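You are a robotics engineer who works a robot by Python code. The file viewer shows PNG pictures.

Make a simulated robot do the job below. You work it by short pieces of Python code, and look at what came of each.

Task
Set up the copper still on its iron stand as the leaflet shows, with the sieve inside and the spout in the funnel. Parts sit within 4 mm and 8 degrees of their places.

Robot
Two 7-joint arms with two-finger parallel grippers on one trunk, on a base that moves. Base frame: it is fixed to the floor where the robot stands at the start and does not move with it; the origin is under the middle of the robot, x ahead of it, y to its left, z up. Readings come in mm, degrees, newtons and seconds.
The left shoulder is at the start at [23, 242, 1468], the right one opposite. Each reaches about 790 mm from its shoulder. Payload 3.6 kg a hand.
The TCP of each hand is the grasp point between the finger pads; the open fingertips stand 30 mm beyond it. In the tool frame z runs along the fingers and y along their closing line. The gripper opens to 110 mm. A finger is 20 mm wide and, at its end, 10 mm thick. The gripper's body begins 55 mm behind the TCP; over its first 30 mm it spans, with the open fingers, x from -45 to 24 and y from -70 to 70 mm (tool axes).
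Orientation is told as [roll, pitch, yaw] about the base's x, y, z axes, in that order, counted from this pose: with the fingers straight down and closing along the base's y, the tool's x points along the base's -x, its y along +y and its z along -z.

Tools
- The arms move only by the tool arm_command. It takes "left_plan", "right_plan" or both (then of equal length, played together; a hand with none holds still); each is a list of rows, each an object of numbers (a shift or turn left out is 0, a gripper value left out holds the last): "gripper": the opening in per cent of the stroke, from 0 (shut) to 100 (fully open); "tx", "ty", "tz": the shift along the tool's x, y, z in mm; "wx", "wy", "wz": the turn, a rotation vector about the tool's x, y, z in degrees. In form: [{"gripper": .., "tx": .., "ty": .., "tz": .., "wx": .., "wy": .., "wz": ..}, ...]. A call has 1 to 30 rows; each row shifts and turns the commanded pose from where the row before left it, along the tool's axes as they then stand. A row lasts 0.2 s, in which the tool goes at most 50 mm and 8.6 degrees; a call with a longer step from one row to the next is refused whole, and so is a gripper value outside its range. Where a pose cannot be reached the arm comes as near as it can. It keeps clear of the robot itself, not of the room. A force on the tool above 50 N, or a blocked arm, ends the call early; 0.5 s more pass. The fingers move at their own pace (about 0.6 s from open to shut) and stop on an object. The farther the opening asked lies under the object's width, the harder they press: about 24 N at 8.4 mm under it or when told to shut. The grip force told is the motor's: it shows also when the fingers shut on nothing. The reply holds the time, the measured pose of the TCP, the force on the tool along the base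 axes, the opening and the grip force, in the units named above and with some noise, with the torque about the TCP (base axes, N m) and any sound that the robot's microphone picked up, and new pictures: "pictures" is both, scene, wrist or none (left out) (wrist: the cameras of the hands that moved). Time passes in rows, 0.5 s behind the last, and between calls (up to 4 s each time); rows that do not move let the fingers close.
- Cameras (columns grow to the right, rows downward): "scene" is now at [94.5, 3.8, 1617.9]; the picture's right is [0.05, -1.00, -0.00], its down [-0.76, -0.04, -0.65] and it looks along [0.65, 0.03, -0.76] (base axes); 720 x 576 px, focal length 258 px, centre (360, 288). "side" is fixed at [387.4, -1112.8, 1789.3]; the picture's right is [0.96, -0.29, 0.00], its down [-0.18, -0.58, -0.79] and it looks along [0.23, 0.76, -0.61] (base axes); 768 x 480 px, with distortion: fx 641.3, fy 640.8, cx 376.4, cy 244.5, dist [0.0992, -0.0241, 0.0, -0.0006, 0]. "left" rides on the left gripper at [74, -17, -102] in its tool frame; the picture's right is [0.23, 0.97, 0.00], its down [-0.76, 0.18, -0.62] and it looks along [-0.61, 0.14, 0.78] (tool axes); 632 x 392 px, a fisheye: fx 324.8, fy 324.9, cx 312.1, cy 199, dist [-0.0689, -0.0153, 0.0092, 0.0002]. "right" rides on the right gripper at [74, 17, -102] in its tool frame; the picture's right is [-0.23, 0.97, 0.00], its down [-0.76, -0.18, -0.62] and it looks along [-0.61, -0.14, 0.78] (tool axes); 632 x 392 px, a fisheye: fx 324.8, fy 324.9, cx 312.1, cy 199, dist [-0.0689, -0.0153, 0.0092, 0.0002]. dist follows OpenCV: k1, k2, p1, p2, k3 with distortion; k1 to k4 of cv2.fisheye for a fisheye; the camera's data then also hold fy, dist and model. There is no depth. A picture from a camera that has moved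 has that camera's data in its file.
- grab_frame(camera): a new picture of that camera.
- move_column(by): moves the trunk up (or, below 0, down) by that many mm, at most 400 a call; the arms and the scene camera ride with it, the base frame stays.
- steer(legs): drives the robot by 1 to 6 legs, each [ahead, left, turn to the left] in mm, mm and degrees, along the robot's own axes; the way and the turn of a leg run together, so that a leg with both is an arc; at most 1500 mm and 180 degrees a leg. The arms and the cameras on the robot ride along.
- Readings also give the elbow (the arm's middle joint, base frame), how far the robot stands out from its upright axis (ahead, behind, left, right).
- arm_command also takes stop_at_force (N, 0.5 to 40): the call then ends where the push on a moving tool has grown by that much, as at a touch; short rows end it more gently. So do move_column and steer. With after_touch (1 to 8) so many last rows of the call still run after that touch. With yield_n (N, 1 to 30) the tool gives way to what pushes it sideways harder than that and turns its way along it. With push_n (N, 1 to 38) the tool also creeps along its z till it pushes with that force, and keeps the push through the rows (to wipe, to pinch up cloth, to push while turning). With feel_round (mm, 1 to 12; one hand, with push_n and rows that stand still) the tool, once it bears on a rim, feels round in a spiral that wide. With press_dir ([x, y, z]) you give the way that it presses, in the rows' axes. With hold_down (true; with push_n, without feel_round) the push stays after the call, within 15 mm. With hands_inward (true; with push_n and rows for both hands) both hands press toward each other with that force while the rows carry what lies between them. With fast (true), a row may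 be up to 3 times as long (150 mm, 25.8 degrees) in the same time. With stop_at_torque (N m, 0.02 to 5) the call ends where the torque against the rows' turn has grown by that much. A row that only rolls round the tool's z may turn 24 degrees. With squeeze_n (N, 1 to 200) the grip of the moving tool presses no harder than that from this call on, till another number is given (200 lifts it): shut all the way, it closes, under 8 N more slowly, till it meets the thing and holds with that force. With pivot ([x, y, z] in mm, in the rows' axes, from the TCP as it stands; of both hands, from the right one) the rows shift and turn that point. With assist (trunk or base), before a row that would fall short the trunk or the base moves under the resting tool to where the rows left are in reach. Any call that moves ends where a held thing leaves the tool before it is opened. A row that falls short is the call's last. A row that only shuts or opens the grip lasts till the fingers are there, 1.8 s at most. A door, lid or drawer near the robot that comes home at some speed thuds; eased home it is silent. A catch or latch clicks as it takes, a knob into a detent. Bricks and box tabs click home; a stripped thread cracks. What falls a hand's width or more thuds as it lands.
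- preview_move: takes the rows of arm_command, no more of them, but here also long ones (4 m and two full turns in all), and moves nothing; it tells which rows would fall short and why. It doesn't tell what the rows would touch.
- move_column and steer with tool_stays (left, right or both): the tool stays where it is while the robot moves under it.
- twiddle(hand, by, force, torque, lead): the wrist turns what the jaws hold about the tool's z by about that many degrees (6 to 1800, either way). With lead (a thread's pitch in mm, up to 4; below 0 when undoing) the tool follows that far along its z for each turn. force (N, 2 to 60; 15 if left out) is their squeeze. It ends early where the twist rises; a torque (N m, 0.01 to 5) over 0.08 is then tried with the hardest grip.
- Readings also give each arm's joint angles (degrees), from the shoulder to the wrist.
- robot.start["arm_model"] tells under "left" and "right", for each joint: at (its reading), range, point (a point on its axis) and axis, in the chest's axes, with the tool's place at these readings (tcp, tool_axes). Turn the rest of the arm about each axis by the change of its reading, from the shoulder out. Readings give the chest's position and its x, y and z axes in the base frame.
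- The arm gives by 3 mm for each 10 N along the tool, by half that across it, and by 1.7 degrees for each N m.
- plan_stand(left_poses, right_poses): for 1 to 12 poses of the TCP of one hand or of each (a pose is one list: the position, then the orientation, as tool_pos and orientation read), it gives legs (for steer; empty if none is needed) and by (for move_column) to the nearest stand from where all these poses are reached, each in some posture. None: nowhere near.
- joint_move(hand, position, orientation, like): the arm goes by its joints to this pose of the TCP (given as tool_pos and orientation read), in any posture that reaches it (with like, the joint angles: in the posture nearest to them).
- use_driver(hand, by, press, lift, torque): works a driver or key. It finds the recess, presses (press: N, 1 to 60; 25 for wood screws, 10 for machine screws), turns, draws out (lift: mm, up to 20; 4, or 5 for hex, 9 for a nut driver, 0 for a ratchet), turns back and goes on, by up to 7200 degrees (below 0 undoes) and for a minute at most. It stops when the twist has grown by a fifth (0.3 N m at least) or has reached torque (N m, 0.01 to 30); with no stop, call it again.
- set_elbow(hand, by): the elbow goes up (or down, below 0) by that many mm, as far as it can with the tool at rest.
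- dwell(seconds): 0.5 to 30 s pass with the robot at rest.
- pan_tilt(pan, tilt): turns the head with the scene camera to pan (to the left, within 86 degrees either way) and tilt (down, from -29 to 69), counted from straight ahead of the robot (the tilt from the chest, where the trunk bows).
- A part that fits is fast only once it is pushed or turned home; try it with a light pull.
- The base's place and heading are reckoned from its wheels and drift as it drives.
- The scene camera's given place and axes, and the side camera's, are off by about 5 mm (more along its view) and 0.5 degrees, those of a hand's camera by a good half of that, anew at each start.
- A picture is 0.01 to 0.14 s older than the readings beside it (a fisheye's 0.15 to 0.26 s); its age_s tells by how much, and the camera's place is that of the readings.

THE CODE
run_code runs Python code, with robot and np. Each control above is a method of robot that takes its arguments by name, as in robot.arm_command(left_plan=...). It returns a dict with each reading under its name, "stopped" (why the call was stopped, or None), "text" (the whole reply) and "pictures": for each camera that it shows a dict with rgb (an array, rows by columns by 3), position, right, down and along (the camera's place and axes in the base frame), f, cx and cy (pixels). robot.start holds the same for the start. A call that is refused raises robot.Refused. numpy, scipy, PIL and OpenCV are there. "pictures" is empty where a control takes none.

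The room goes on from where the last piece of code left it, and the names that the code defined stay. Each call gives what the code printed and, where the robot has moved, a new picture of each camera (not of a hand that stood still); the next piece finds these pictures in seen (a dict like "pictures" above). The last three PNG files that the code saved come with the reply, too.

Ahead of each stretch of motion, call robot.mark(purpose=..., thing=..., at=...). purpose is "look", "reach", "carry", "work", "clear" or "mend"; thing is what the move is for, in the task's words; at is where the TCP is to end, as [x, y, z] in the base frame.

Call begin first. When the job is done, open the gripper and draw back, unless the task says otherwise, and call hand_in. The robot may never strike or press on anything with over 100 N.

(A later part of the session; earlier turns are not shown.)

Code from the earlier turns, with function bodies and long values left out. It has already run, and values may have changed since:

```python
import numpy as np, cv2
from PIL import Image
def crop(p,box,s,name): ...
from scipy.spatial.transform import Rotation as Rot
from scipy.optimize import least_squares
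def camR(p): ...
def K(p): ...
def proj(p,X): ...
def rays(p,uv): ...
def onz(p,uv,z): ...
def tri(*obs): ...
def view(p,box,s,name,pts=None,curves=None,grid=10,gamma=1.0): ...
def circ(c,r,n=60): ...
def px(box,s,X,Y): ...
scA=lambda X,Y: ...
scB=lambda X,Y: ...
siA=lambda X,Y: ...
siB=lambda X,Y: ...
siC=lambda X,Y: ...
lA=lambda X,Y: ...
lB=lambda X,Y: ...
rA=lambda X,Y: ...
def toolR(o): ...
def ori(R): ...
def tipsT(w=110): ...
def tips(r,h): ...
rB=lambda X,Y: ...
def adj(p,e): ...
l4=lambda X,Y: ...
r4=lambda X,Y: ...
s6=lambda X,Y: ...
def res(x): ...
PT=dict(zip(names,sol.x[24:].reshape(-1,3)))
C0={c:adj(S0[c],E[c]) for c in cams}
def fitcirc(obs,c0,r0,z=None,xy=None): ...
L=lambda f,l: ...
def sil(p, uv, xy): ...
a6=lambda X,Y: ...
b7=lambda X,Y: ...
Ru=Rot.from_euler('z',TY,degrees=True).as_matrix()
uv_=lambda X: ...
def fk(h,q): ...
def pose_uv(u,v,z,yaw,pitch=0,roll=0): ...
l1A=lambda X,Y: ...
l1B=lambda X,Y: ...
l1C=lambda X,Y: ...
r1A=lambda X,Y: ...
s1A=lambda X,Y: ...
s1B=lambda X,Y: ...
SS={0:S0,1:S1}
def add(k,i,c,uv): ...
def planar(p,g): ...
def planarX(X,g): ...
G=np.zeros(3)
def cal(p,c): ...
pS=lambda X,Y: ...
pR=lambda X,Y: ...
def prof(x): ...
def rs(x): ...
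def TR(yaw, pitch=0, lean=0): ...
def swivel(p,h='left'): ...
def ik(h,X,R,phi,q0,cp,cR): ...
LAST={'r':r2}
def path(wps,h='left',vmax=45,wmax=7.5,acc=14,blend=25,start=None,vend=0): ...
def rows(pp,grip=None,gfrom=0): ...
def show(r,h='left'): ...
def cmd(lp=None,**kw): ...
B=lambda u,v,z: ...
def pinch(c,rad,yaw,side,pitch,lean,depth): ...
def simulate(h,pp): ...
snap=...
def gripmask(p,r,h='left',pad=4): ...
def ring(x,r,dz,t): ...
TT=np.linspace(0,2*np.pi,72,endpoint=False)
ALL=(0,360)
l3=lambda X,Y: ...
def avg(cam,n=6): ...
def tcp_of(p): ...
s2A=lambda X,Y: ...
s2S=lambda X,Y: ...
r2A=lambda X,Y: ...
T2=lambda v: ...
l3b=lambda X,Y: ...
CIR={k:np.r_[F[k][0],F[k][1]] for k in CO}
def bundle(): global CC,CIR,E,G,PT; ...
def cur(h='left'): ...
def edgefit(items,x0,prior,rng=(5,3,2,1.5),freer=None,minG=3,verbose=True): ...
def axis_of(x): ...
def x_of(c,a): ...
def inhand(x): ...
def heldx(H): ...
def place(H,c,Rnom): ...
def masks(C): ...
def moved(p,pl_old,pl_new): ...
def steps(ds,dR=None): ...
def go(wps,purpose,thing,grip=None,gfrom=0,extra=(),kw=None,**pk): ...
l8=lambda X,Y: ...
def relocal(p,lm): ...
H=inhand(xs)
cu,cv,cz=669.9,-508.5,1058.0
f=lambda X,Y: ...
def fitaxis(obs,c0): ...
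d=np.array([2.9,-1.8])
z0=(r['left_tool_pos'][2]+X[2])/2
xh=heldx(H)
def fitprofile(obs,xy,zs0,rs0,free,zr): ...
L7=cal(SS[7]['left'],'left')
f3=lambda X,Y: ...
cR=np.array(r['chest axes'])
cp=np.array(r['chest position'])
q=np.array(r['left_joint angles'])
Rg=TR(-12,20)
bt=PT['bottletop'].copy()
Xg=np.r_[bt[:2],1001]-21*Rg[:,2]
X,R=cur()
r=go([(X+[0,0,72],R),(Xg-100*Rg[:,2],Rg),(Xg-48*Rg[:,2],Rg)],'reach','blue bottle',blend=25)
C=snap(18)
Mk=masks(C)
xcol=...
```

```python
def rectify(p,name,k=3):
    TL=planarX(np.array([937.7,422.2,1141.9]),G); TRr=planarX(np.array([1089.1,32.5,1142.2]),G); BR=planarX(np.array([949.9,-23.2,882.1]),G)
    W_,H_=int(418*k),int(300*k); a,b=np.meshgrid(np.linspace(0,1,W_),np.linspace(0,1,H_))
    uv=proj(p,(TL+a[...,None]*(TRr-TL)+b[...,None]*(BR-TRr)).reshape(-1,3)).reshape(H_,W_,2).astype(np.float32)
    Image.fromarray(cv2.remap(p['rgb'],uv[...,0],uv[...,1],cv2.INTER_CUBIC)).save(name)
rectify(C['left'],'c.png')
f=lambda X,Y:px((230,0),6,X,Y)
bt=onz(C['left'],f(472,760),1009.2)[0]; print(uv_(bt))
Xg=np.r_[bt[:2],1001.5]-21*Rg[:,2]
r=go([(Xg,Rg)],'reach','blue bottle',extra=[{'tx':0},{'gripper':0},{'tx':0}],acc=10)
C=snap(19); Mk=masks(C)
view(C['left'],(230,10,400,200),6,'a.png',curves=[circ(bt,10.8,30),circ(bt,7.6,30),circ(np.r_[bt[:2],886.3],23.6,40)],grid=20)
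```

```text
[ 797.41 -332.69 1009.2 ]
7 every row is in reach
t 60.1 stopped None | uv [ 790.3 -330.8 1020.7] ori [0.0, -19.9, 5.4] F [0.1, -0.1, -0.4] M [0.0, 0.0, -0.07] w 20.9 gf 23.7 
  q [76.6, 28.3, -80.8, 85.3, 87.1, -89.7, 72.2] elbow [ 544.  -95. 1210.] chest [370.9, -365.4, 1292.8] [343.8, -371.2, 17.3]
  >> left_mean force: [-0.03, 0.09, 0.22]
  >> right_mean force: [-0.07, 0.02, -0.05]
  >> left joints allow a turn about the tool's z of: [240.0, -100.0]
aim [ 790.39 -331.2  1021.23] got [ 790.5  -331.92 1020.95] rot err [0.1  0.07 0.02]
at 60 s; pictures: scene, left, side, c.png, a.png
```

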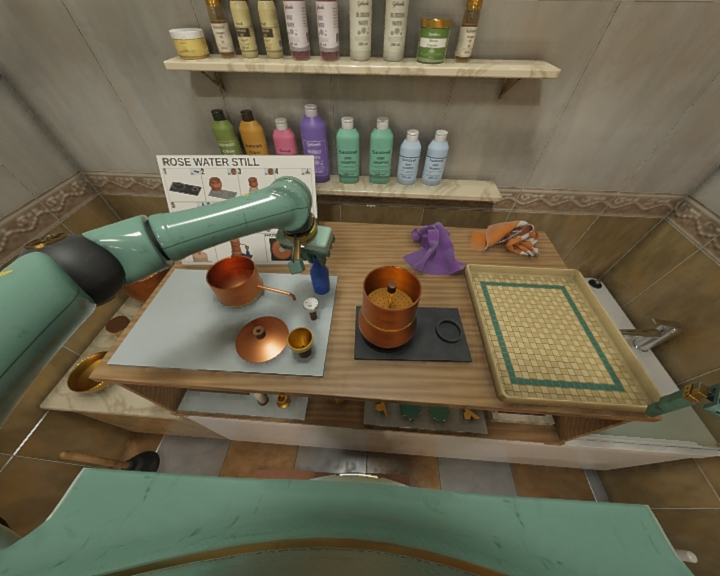

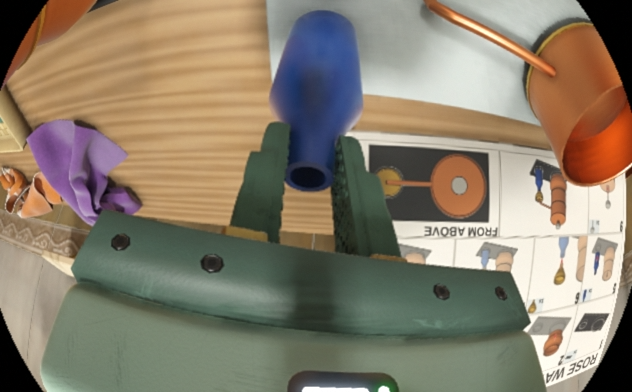

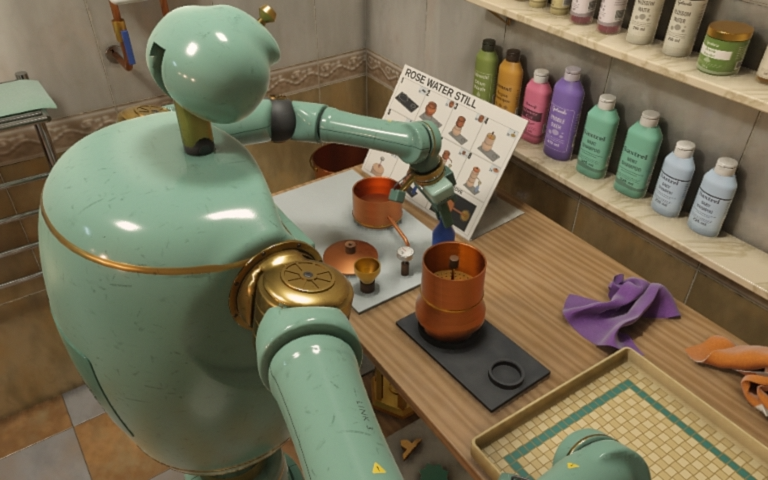

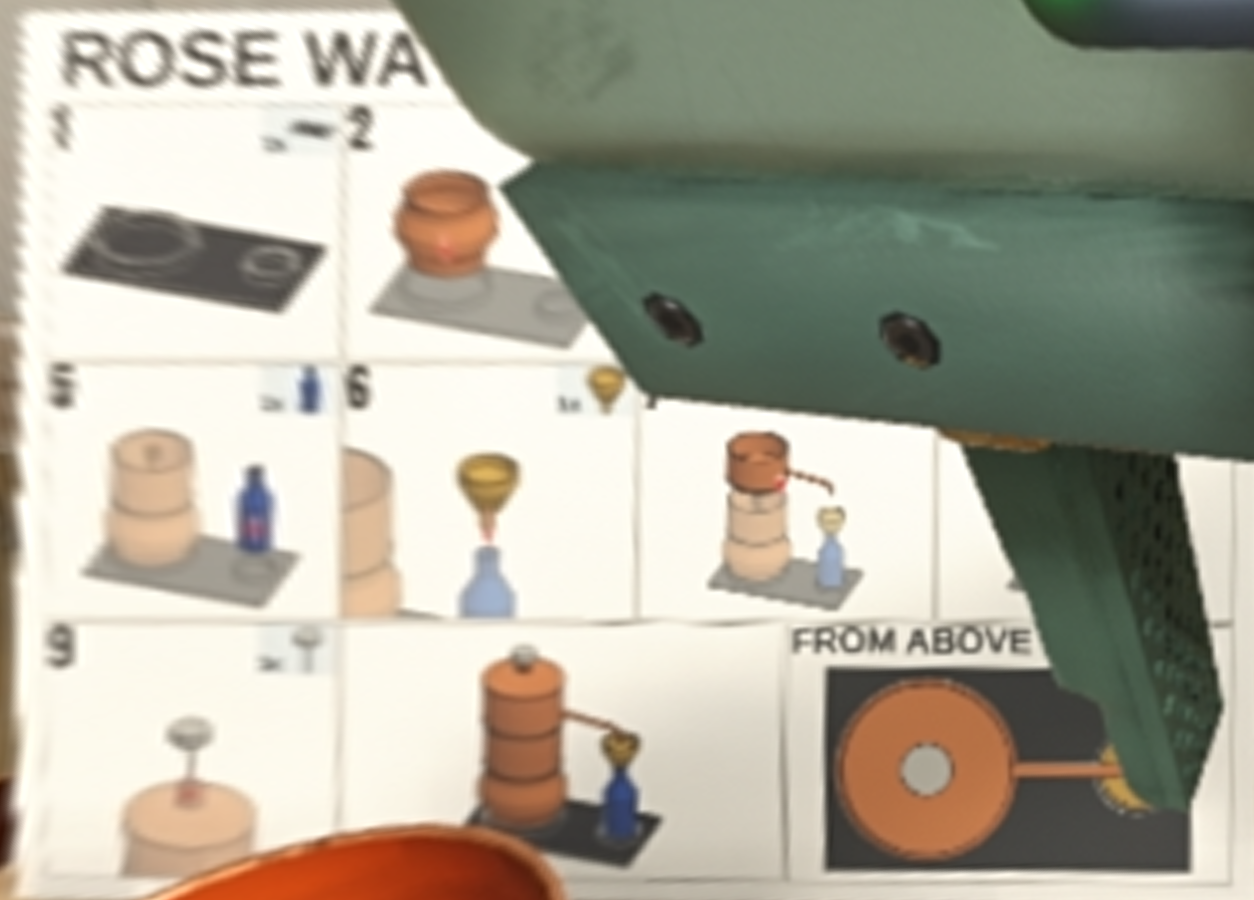

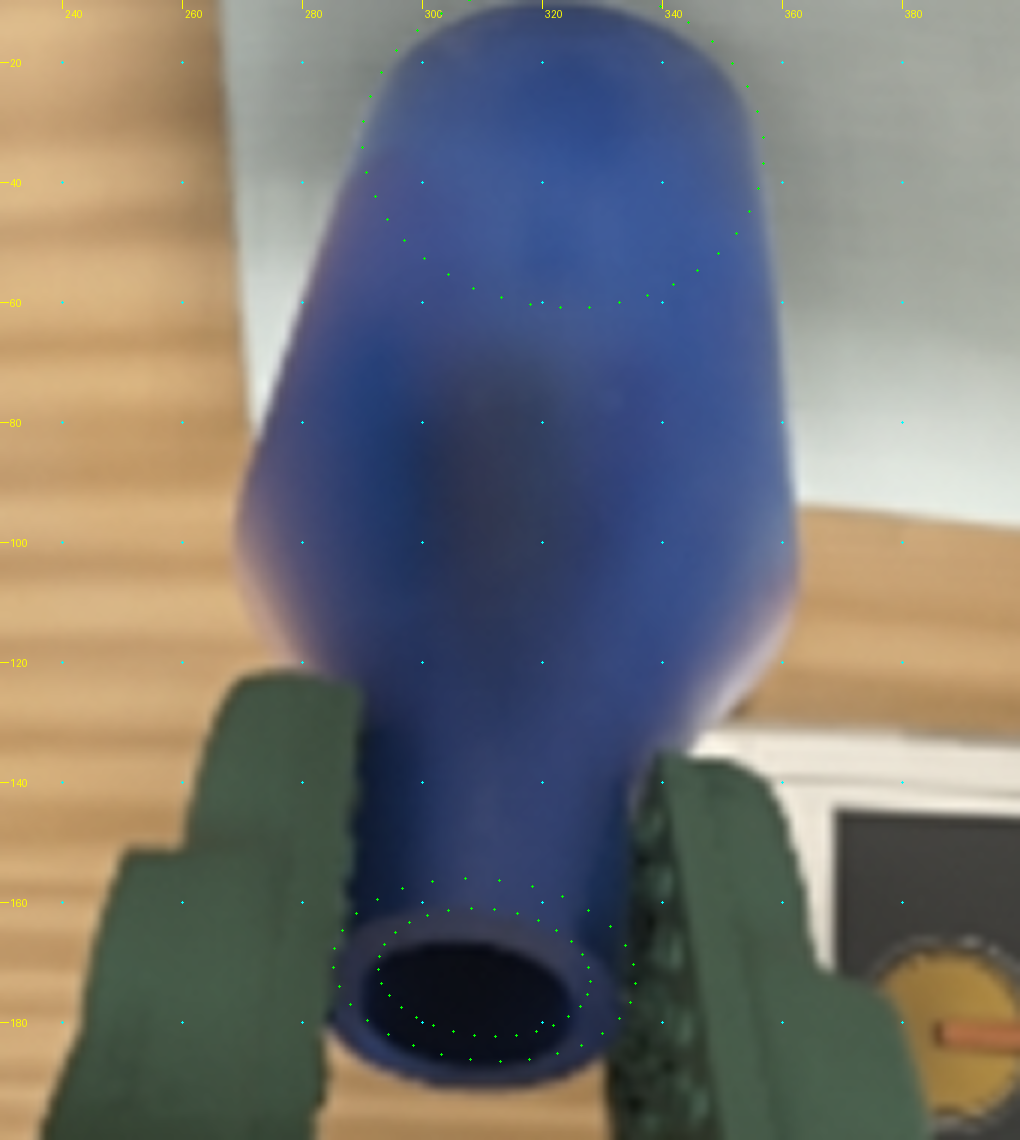

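```python
def silpts(p,x,prof,n=90):
    """outline of a solid of revolution (prof: list of (dz,r)) as a mask contour"""
    t=np.linspace(0,2*np.pi,n,endpoint=False); return [proj(p,ring(x,r_,dz,t)) for dz,r_ in prof]
def fitpose(sils,pts,prof,x0,prior):
    """sils: (cam,uvs) on the outline; pts: (cam,uv,dz) on the axis; prof: (dz list ascending, r list)"""
    Z=np.linspace(prof[0][0],prof[0][-1],600); Rr=np.interp(Z,*prof); RY=[(p['position'],rays(p,uv),p['f']) for p,uv in sils]; x0=np.array(x0[:5],float)
    def f(x):
        Q=Rot.from_rotvec(np.radians([x[3],x[4],0])).as_matrix(); out=[]
        for o,D,ff in RY:
            o2=(o-x[:3])@Q
            for d in D@Q:
                tt=(Z-o2[2])/d[2]; X=o2+np.outer(tt,d); g=np.linalg.norm(X[:,:2],axis=1)-Rr; k=g.argmin()
                nrm=np.r_[X[k,:2]/np.linalg.norm(X[k,:2]),0]; tg=np.array([-nrm[1],nrm[0],0]); m=np.cross(d,tg); m/=np.linalg.norm(m)
                out.append(g[k]*abs(m@nrm)*ff/tt[k])
        for p,uv,dz in pts: out+=list(proj(p,x[:3]+Q[:,2]*dz)[0]-uv)
        return np.r_[out,(x-x0)/prior*0.4]
    s=least_squares(lambda e:f(x0+e),np.zeros(5),loss='soft_l1',f_scale=0.5); x=x0+s.x
    print('pose uv',uv_(x[:3]).round(1),'lean',(np.degrees(axis_of(x)@Ru)[:2]).round(1),'res',s.fun[:-5].round(1)); return x
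BP=([-122.9,-44.5,-19,0],[23.7,23.7,10.5,10.5])
f=lambda X,Y:px((230,10),6,X,Y)
bs=L(f,[(560,2),(430,45),(680,35),(368,130),(310,300),(250,460),(752,130),(775,300),(795,490),(275,625),(745,680)]); btop=f(466,992)
xb=fitpose([(C['left'],bs)],[(C['left'],btop,0)],BP,np.r_[bt,0,0],[5,5,3,.3,.3])
H=inhand(xb); print(H)
su,sv_,sz=uv_(CIR['smallin'][:3]); BH=122.9
X,R=cur()
wps=[(X+[0,0,55],R),place(H,B(800,-520,950+BH),TR(-35,20)),place(H,B(750,-630,950+BH),TR(-52,20)),place(H,B(su,sv_,945+BH),TR(-58,20)),place(H,B(su,sv_,909+BH),TR(-58,20))]
pp=path(wps,vmax=36,acc=8,blend=50)
print('least gap to the pot',min(np.linalg.norm(uv_(X_+R_@H[0])[:2]-[670,-509]) for X_,R_ in pp[1])-66-24)
r=go(wps,'carry','blue bottle',vmax=36,acc=8,blend=50)
C=snap(20); Mk=masks(C); xh=heldx(H)
cs=[ring(xh,23.7,-BH,TT),ring(xh,7.6,0,TT[::3]),circ(CIR['smallin'][:3],26.4)]
view(C['left'],(230,0,400,200),6,'a.png',curves=cs,grid=20,gamma=0.7)
view(C['side'],(475,300,550,395),11,'b.png',curves=cs,grid=0,gamma=0.7)
view(C['scene'],(420,270,490,355),11,'c.png',curves=cs,grid=0,gamma=0.7)
```

```text
pose uv [ 799.3 -333.9 1009.2] lean [-0.4 -0.7] res [-0.1 -0.8  0.1 -0.3  0.5  2.6 -0.9  0.3  2.  -2.1 -0.8  0.1 -0.3]
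(array([-4.51, -0.16, 14.15]), array([-0.34, -0.01, -0.94]))
least gap to the pot 32.76513479628987
18 every row is in reach
t 64.0 stopped None | uv [ 668.3 -656.  1044.5] ori [-0.8, -19.7, -40.4] F [0.5, 0.5, -1.3] M [0.0, 0.01, -0.02] w 20.9 gf 23.6 
  q [77.1, -14.7, -81.2, 64.8, 90.3, -90.2, 46.9] elbow [ 551. -323. 1212.] chest [370.9, -365.7, 1292.8] [343.8, -371.2, 17.3]
  >> left joints allow a turn about the tool's z of: [210.0, -120.0]
aim [ 668.57 -656.72 1043.7 ] got [ 669.26 -656.46 1043.9 ] rot err [-0.08  0.06 -0.  ]
at 64 s; pictures: scene, left, side, a.png, b.png, c.png
```

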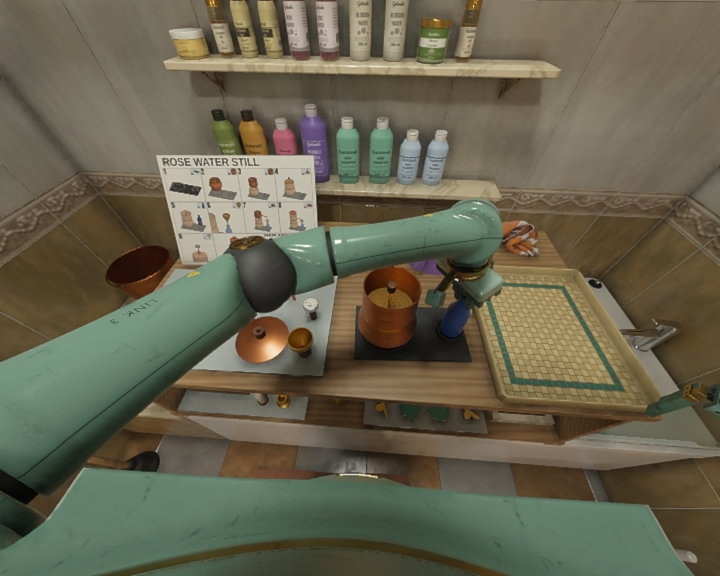

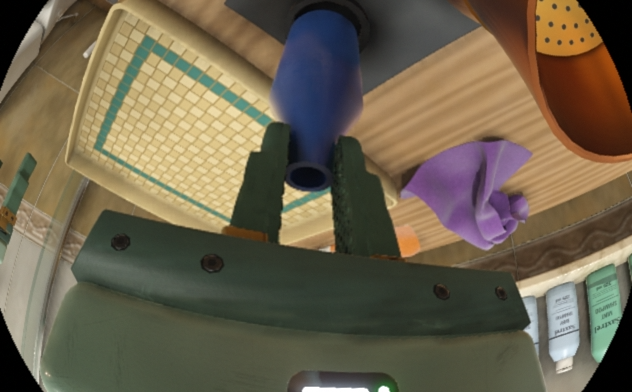

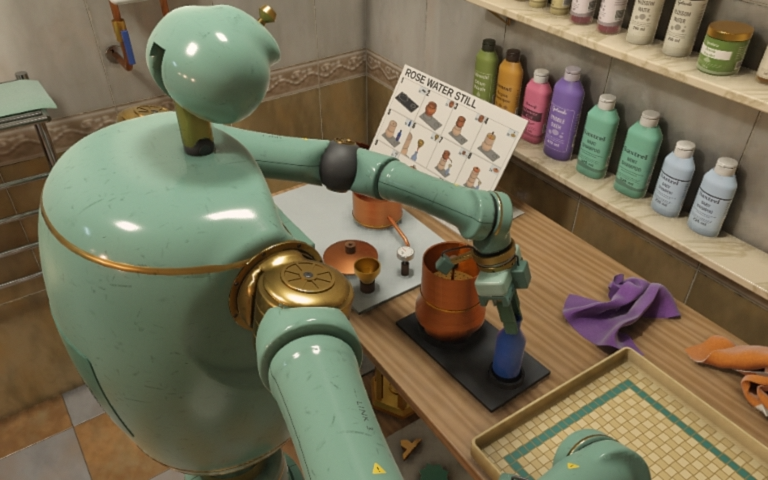

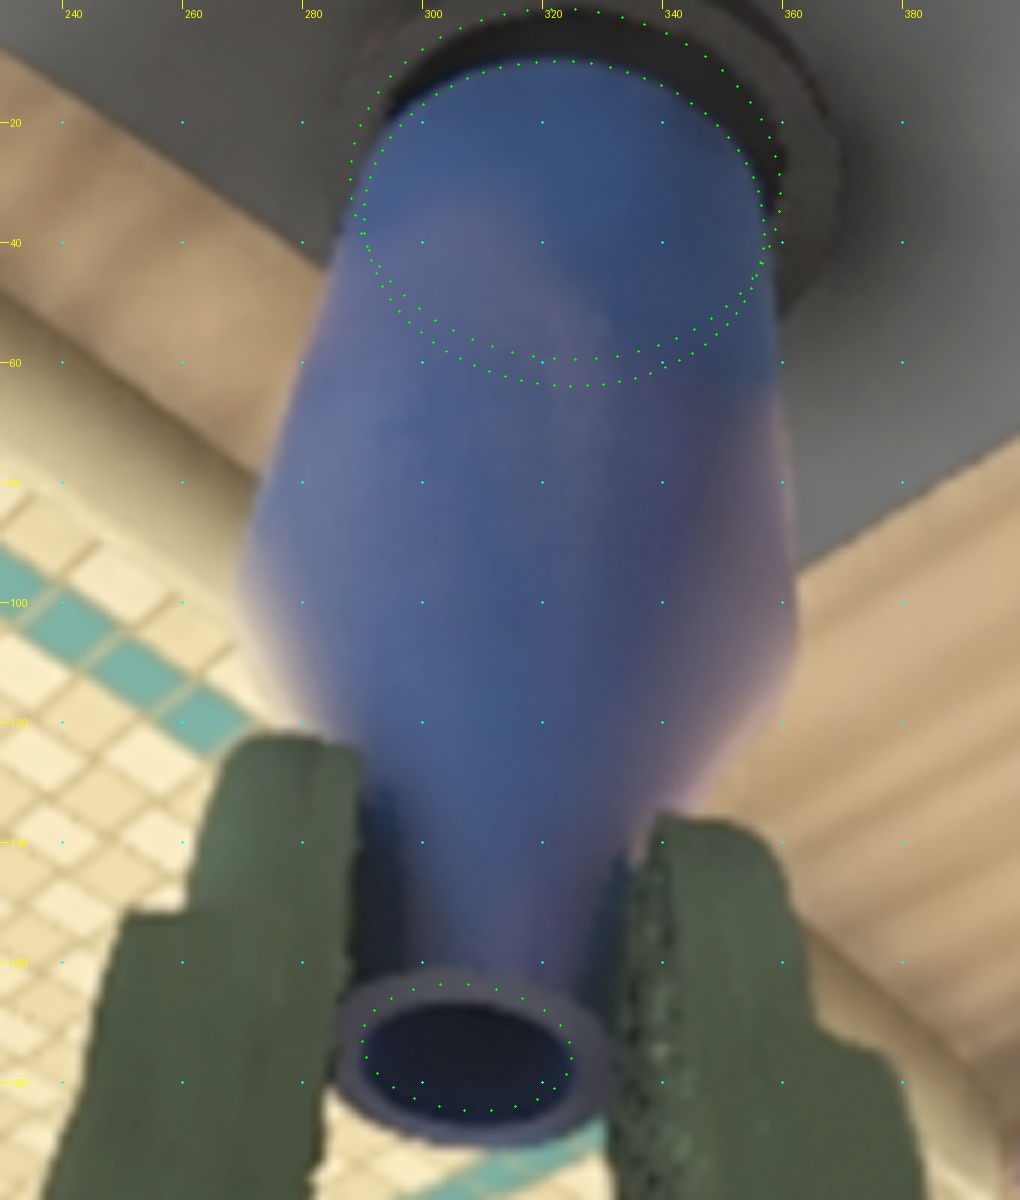

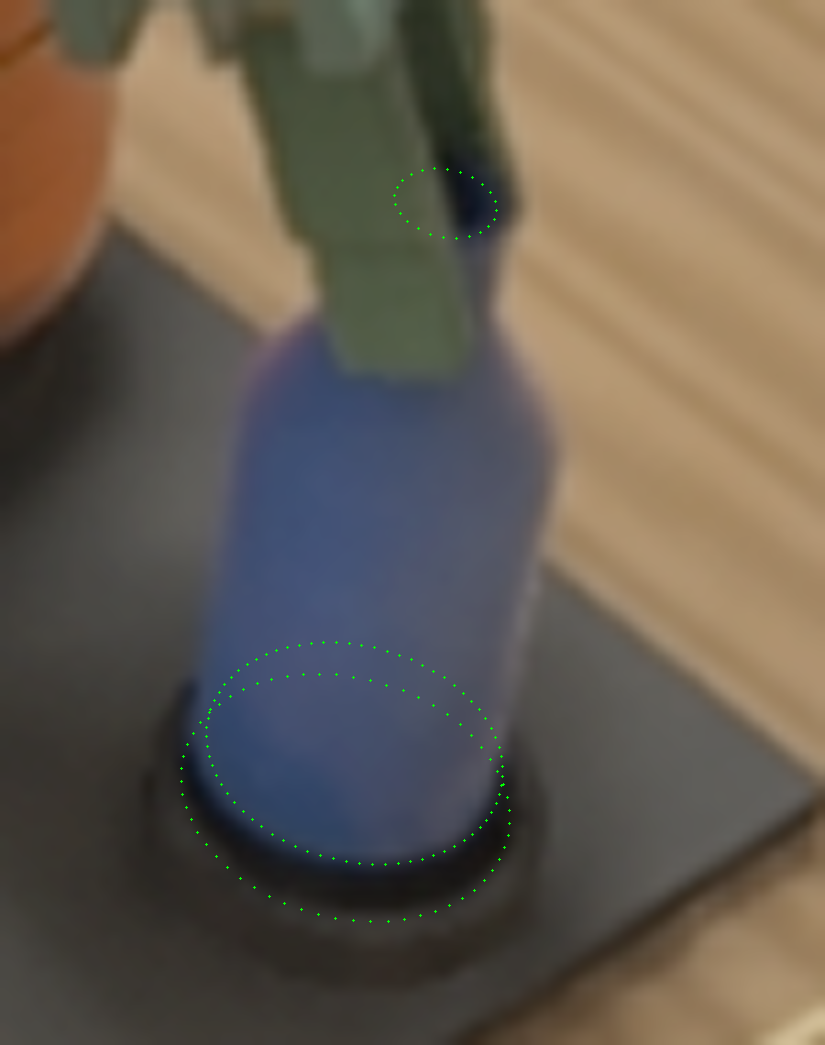

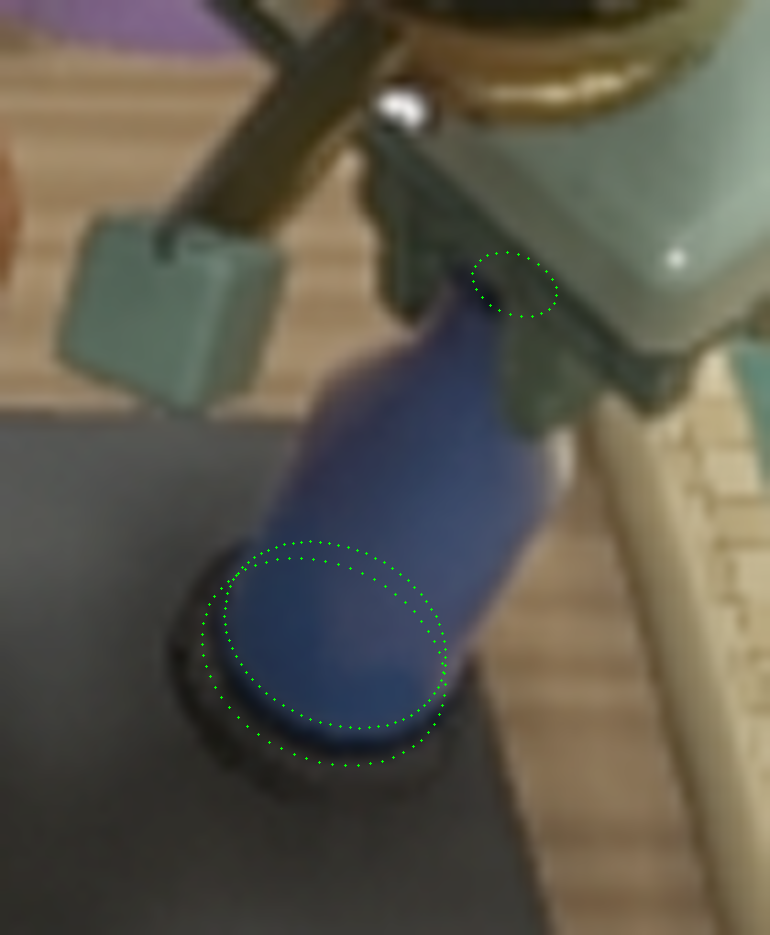

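```python
d=np.array([0.5,0.3]); X,R=cur(); z0=(r['left_tool_pos'][2]+X[2])/2
robot.mark(purpose='carry',thing='blue bottle',at=list((X+B(d[0],d[1],-21)).round()))
r=cmd(steps([(d[0]*.6,d[1]*.6,-4),(d[0]*.4,d[1]*.4,-3)]+[(0,0,-2)]*5+[(0,0,-1.3)]*7),stop_at_force=3.5)
print('sank',z0-r['left_tool_pos'][2],z0-cur()[0][2])
C=snap(21); Mk=masks(C); xh=heldx(H)
cs=[ring(xh,23.7,-BH,TT),ring(xh,7.6,0,TT[::3])]
view(C['left'],(230,0,400,200),5,'a.png',curves=cs,grid=20,gamma=0.7)
view(C['side'],(475,300,550,395),10,'b.png',grid=0,gamma=0.6)
```

```text
t 67.1 stopped stopped in row 13 (left hand): the force on the tool changed by as much as was asked; the commanded pose now lies on the row's line, as far along as the tool got | uv [ 669.7 -657.5 1021.4] ori [-0.8, -19.7, -40.4] F [0.3, 0.2, -0.8] M [0.01, 0.03, 0.0] w 20.9 gf 24.2 
  q [74.9, -15.0, -82.3, 63.2, 87.8, -87.7, 45.2] elbow [ 542. -328. 1201.] chest [370.8, -365.7, 1292.8] [343.8, -371.2, 17.3]
  >> left joints allow a turn about the tool's z of: [210.0, -130.0]
  >> stopped in row 13 (left hand): the force on the tool changed by as much as was asked; the commanded pose now lies on the row's line, as far along as the tool got
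sank 22.798933610518475 21.653955312130847
at 67 s; pictures: scene, left, side, a.png, b.png
```

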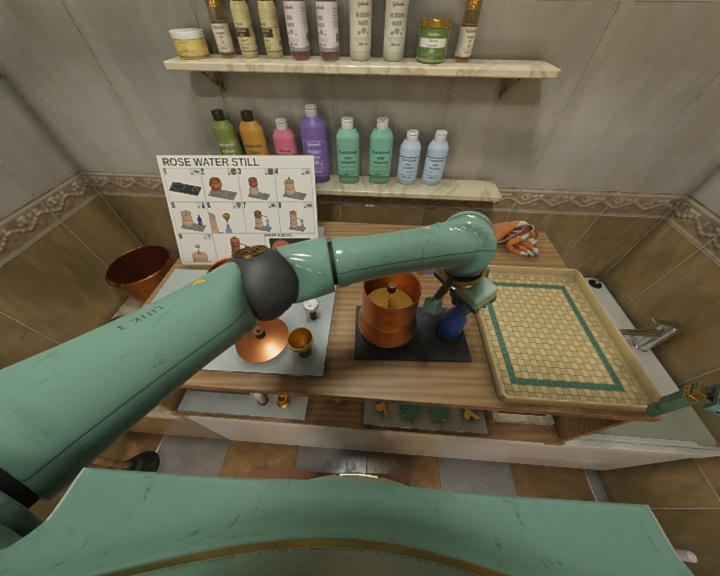

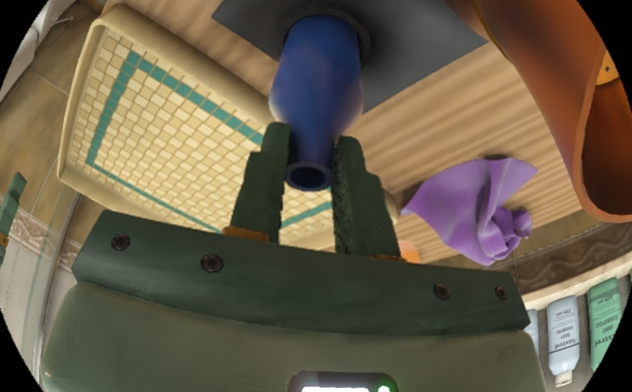

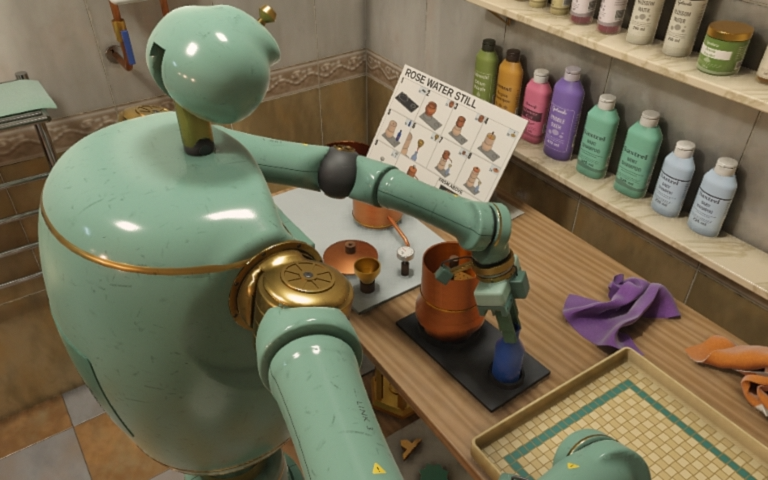

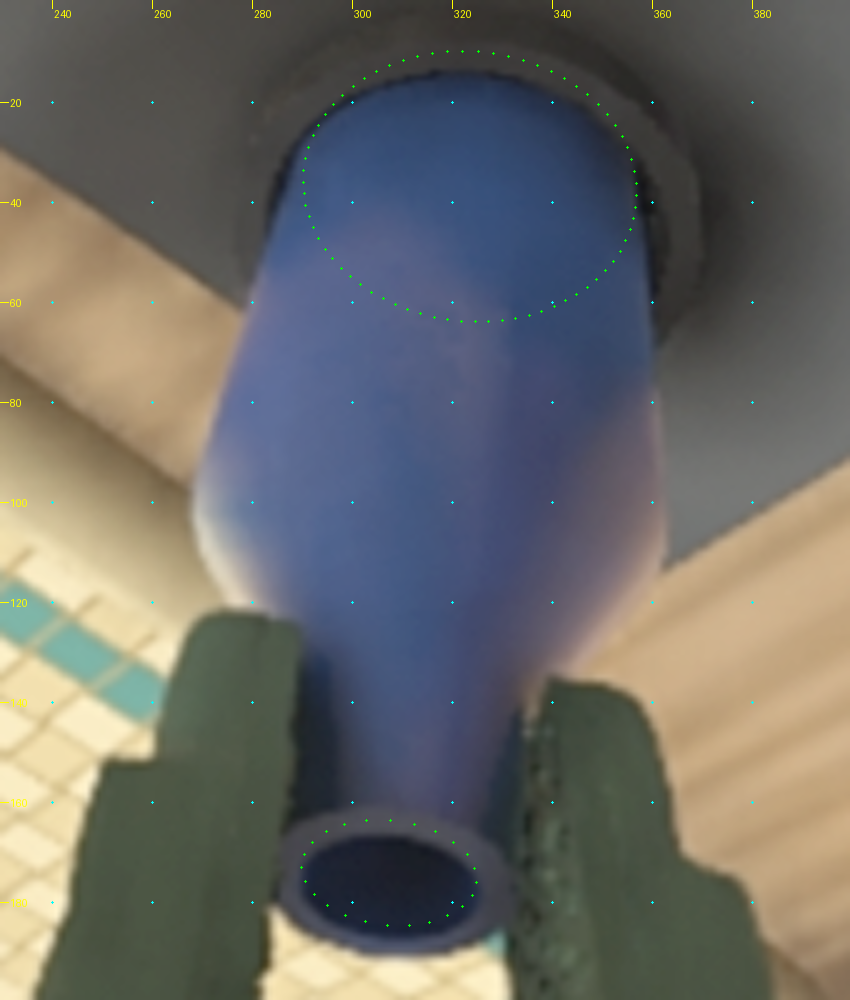

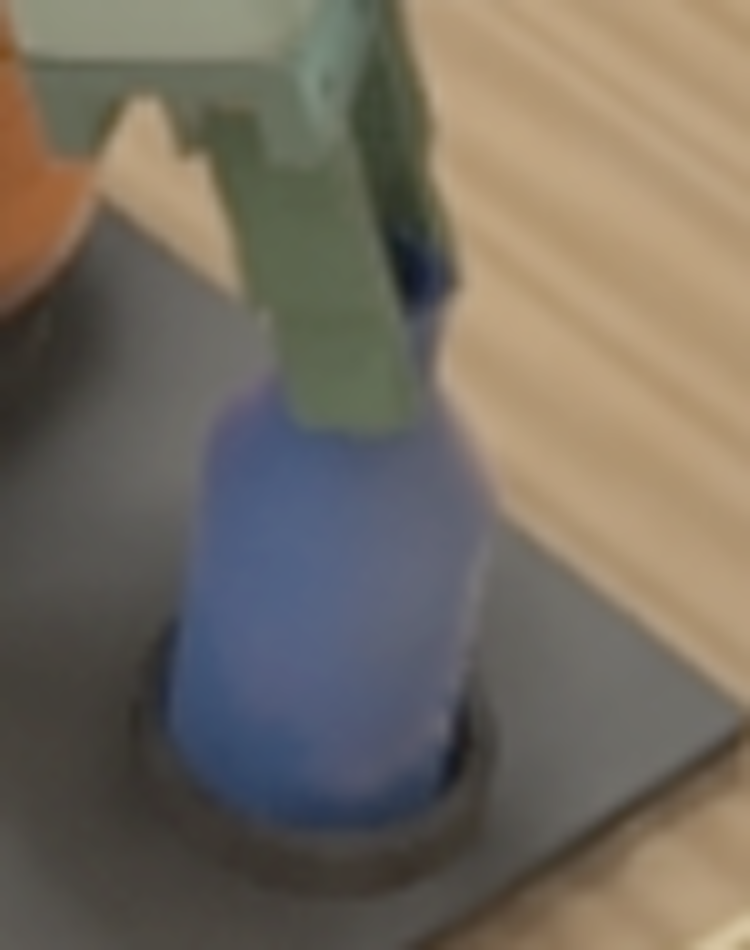

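```python
X,R=cur()
robot.mark(purpose='clear',thing='blue bottle',at=list((X+[0,0,105]).round()))
r=cmd([{'gripper':42/1.1},{'tx':0}])
C=snap(22); Mk=masks(C)
view(C['left'],(230,0,400,200),5,'c.png',curves=[ring(xh,7.6,0,TT[::3])],grid=20,gamma=0.7)
fc=CIR['funnel'][:3].copy(); Rg=TR(-20,20); Xg=np.r_[fc[:2],946.5]-16*Rg[:,2]
X,R=cur()
r=go([(X+[0,0,108],R),(Xg+[0,0,162],Rg),(Xg+[0,0,48],Rg)],'reach','funnel',grip=80,gfrom=3,blend=40)
C=snap(23); Mk=masks(C)
view(C['left'],(200,0,440,190),5,'a.png',curves=[circ(fc,28,60),circ(np.r_[fc[:2],886.3],15,40)],grid=20)
view(C['side'],(475,300,550,395),11,'b.png',curves=[circ(B(su,sv_,1011),7.6,24)],grid=0,gamma=0.7)
```

```text
t 67.8 stopped None | uv [ 668.7 -655.5 1021.9] ori [-0.8, -19.7, -40.4] F [-0.5, 0.1, -0.1] M [-0.02, 0.0, 0.01] w 42.2 gf 0.0 
  q [74.9, -14.9, -82.3, 63.3, 87.8, -87.7, 45.1] elbow [ 546. -325. 1197.] chest [370.8, -365.7, 1292.8] [343.8, -371.2, 17.3]
  >> left_mean force: [0.29, 0.01, 0.01]
  >> right_mean force: [0.2, 0.4, 0.24]
  >> left joints allow a turn about the tool's z of: [210.0, -130.0]
16 every row is in reach
t 71.4 stopped None | uv [ 596.9 -317.9 1010.7] ori [0.0, -19.9, -2.9] F [-1.0, -1.0, -1.2] M [-0.01, 0.01, -0.01] w 80.4 gf 0.1 
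  q [73.2, 46.4, -89.7, 131.7, 80.4, -96.6, 96.6] elbow [ 485.   -9. 1210.] chest [370.8, -365.4, 1292.1] [343.8, -371.2, 17.3]
  >> left joints allow a turn about the tool's z of: [270.0, -70.0]
aim [ 598.8  -318.64 1009.54] got [ 596.63 -317.01 1011.8 ] rot err [ 0.11 -0.14  0.04]
at 71 s; pictures: scene, left, side, c.png, a.png, b.png
```

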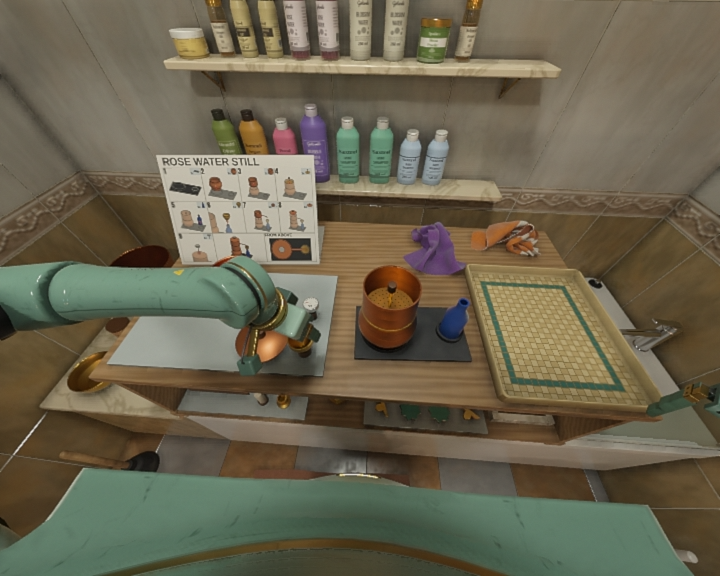

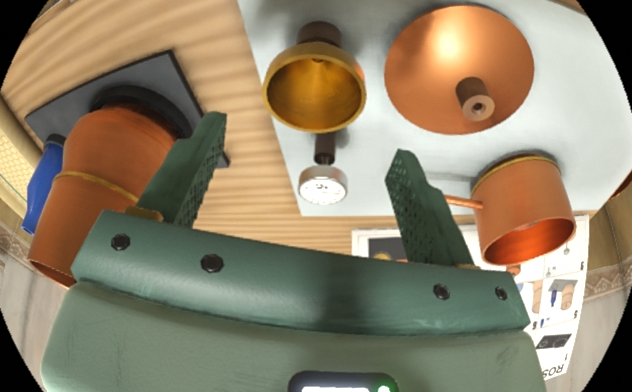

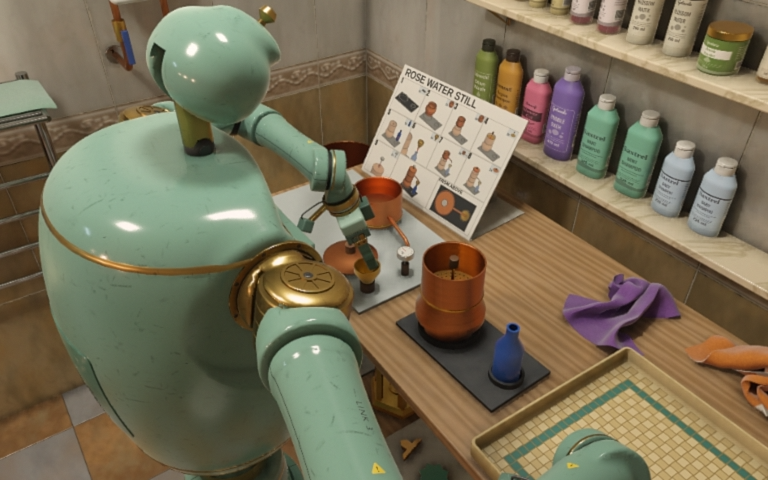

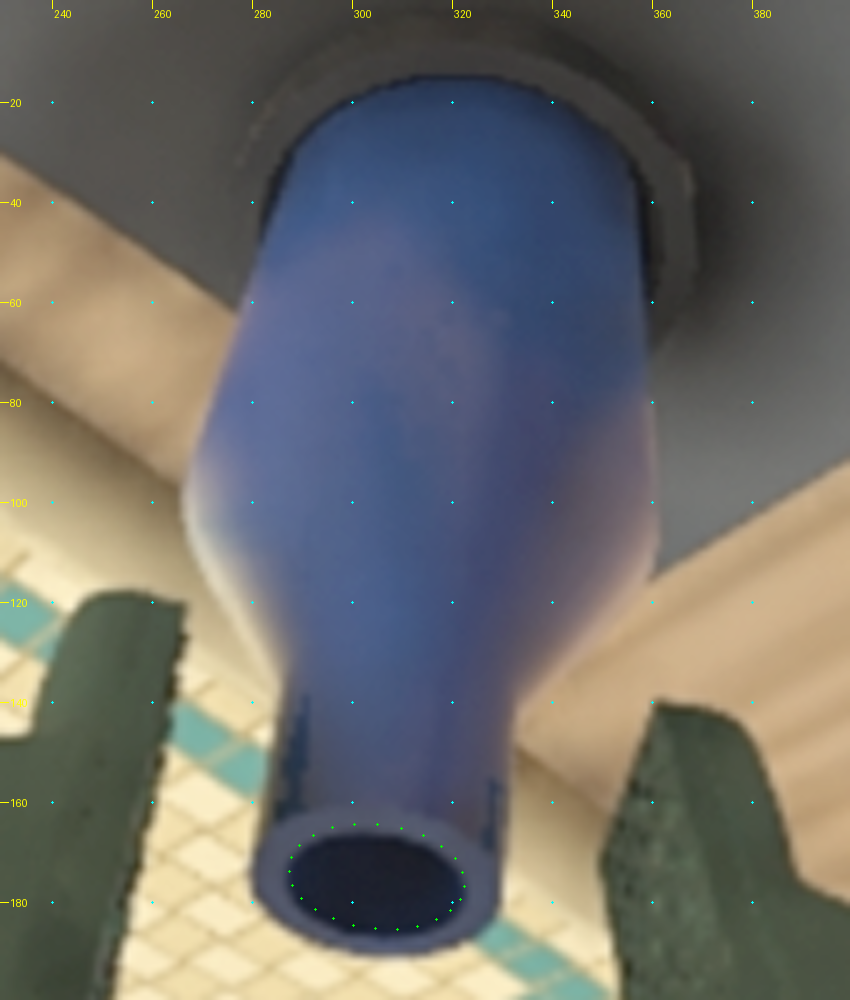

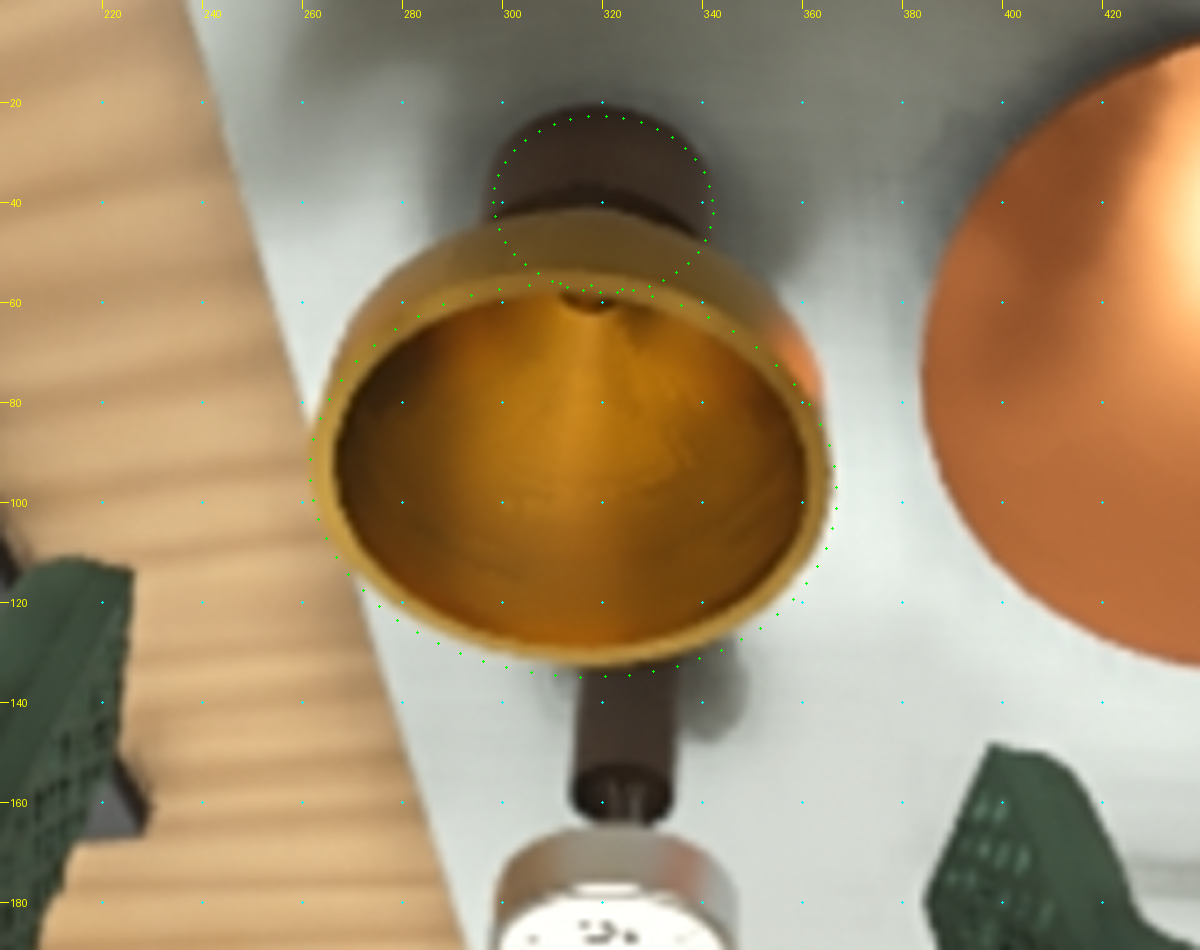

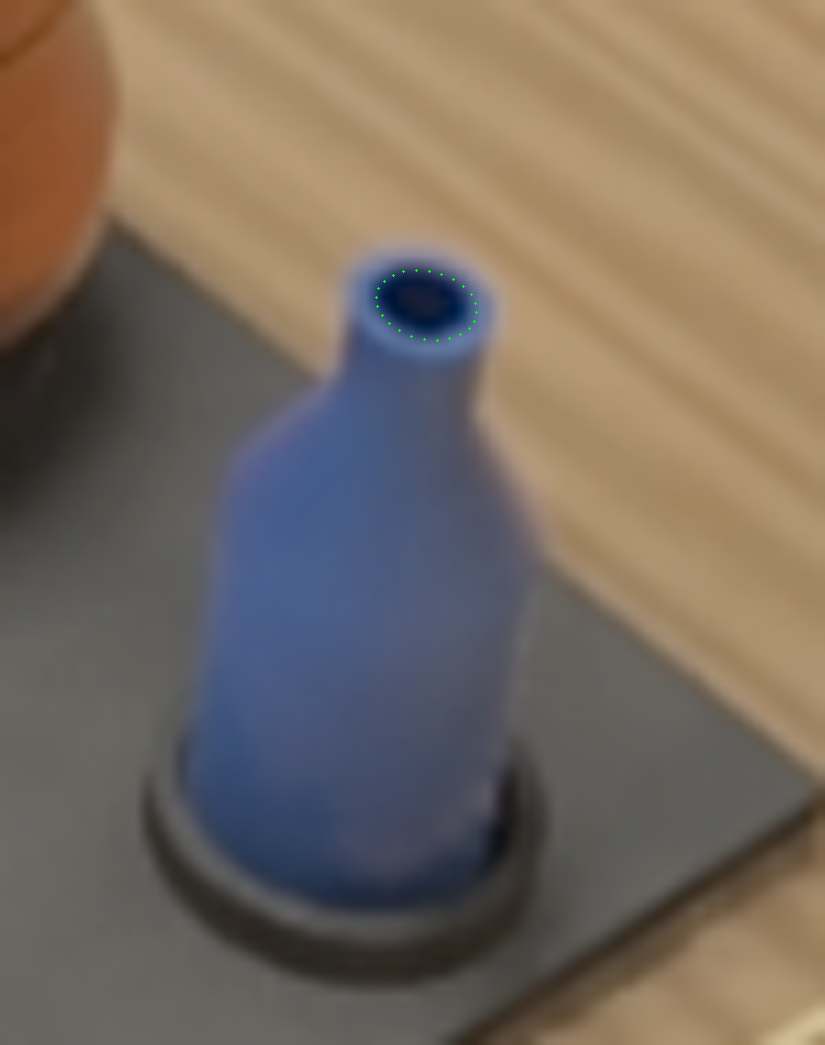

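```python
xbt=edgefit([(C['side'],None,7.6,0,ALL,1),(C['scene'],None,7.6,0,ALL,1)],np.r_[B(su,sv_,1011),0,0],[5,5,5,.01,.01],freer=[7.6],rng=(3,2,1.5))
xf=edgefit([(C['left'],Mk['left'],25.5,0,ALL,1),(C['left'],Mk['left'],28.,0,(60,300),[-0.5,-0.2,0.85])],np.r_[fc+B(-1.3,0,0),0,0],[5,5,3,.5,.5],freer=[25.5],rng=(4,3,2,1.5))
Xg=xf[:3]-[0,0,5]-15*Rg[:,2]
r=go([(Xg,Rg)],'reach','funnel',extra=[{'tx':0},{'gripper':0},{'tx':0}],acc=10)
C=snap(24); Mk=masks(C)
xf=edgefit([(C['left'],Mk['left'],25.5+xf[5],0,ALL,1),(C['left'],Mk['left'],28.,0,(60,300),[-0.5,-0.2,0.85])],xf[:5],[5,5,3,2,2],rng=(7,5,3,2,1.5))
view(C['left'],(200,20,440,230),5,'a.png',curves=[ring(xf,28,0,TT),ring(xf,25.5,0,TT),ring(xf,28,-10,TT)],grid=20)
```

```text
fit uv [ 672.6 -663.8 1012. ] lean(u,v) deg [ 0. -0.] dr [-0.24] [(45, 0.05), (45, 0.21)]
fit uv [ 603.9 -321.   948.9] lean(u,v) deg [-0.1  0.2] dr [-0.05] [(118, 0.02), (79, 0.22)]
8 every row is in reach
t 73.6 stopped None | uv [ 600.8 -319.4  957.6] ori [0.1, -19.8, -2.9] F [-0.4, 0.1, 0.1] M [0.0, 0.0, 0.01] w 54.6 gf 23.8 
  q [66.0, 44.8, -91.7, 126.0, 70.0, -91.0, 93.0] elbow [ 481.  -19. 1175.] chest [370.9, -365.4, 1292.1] [343.8, -371.2, 17.3]
  >> left_mean force: [0.0, 0.31, 0.02]
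  >> right_mean force: [0.09, -0.28, 0.02]
  >> left joints allow a turn about the tool's z of: [290.0, -80.0]
aim [ 599.08 -319.22  957.95] got [ 599.7  -319.86  957.26] rot err [ 0.21  0.03 -0.05]
fit uv [ 604.  -321.1  953.3] lean(u,v) deg [0.6 0.1] dr [] [(42, 0.2), (34, 0.25)]
at 74 s; pictures: scene, left, side, a.png
```

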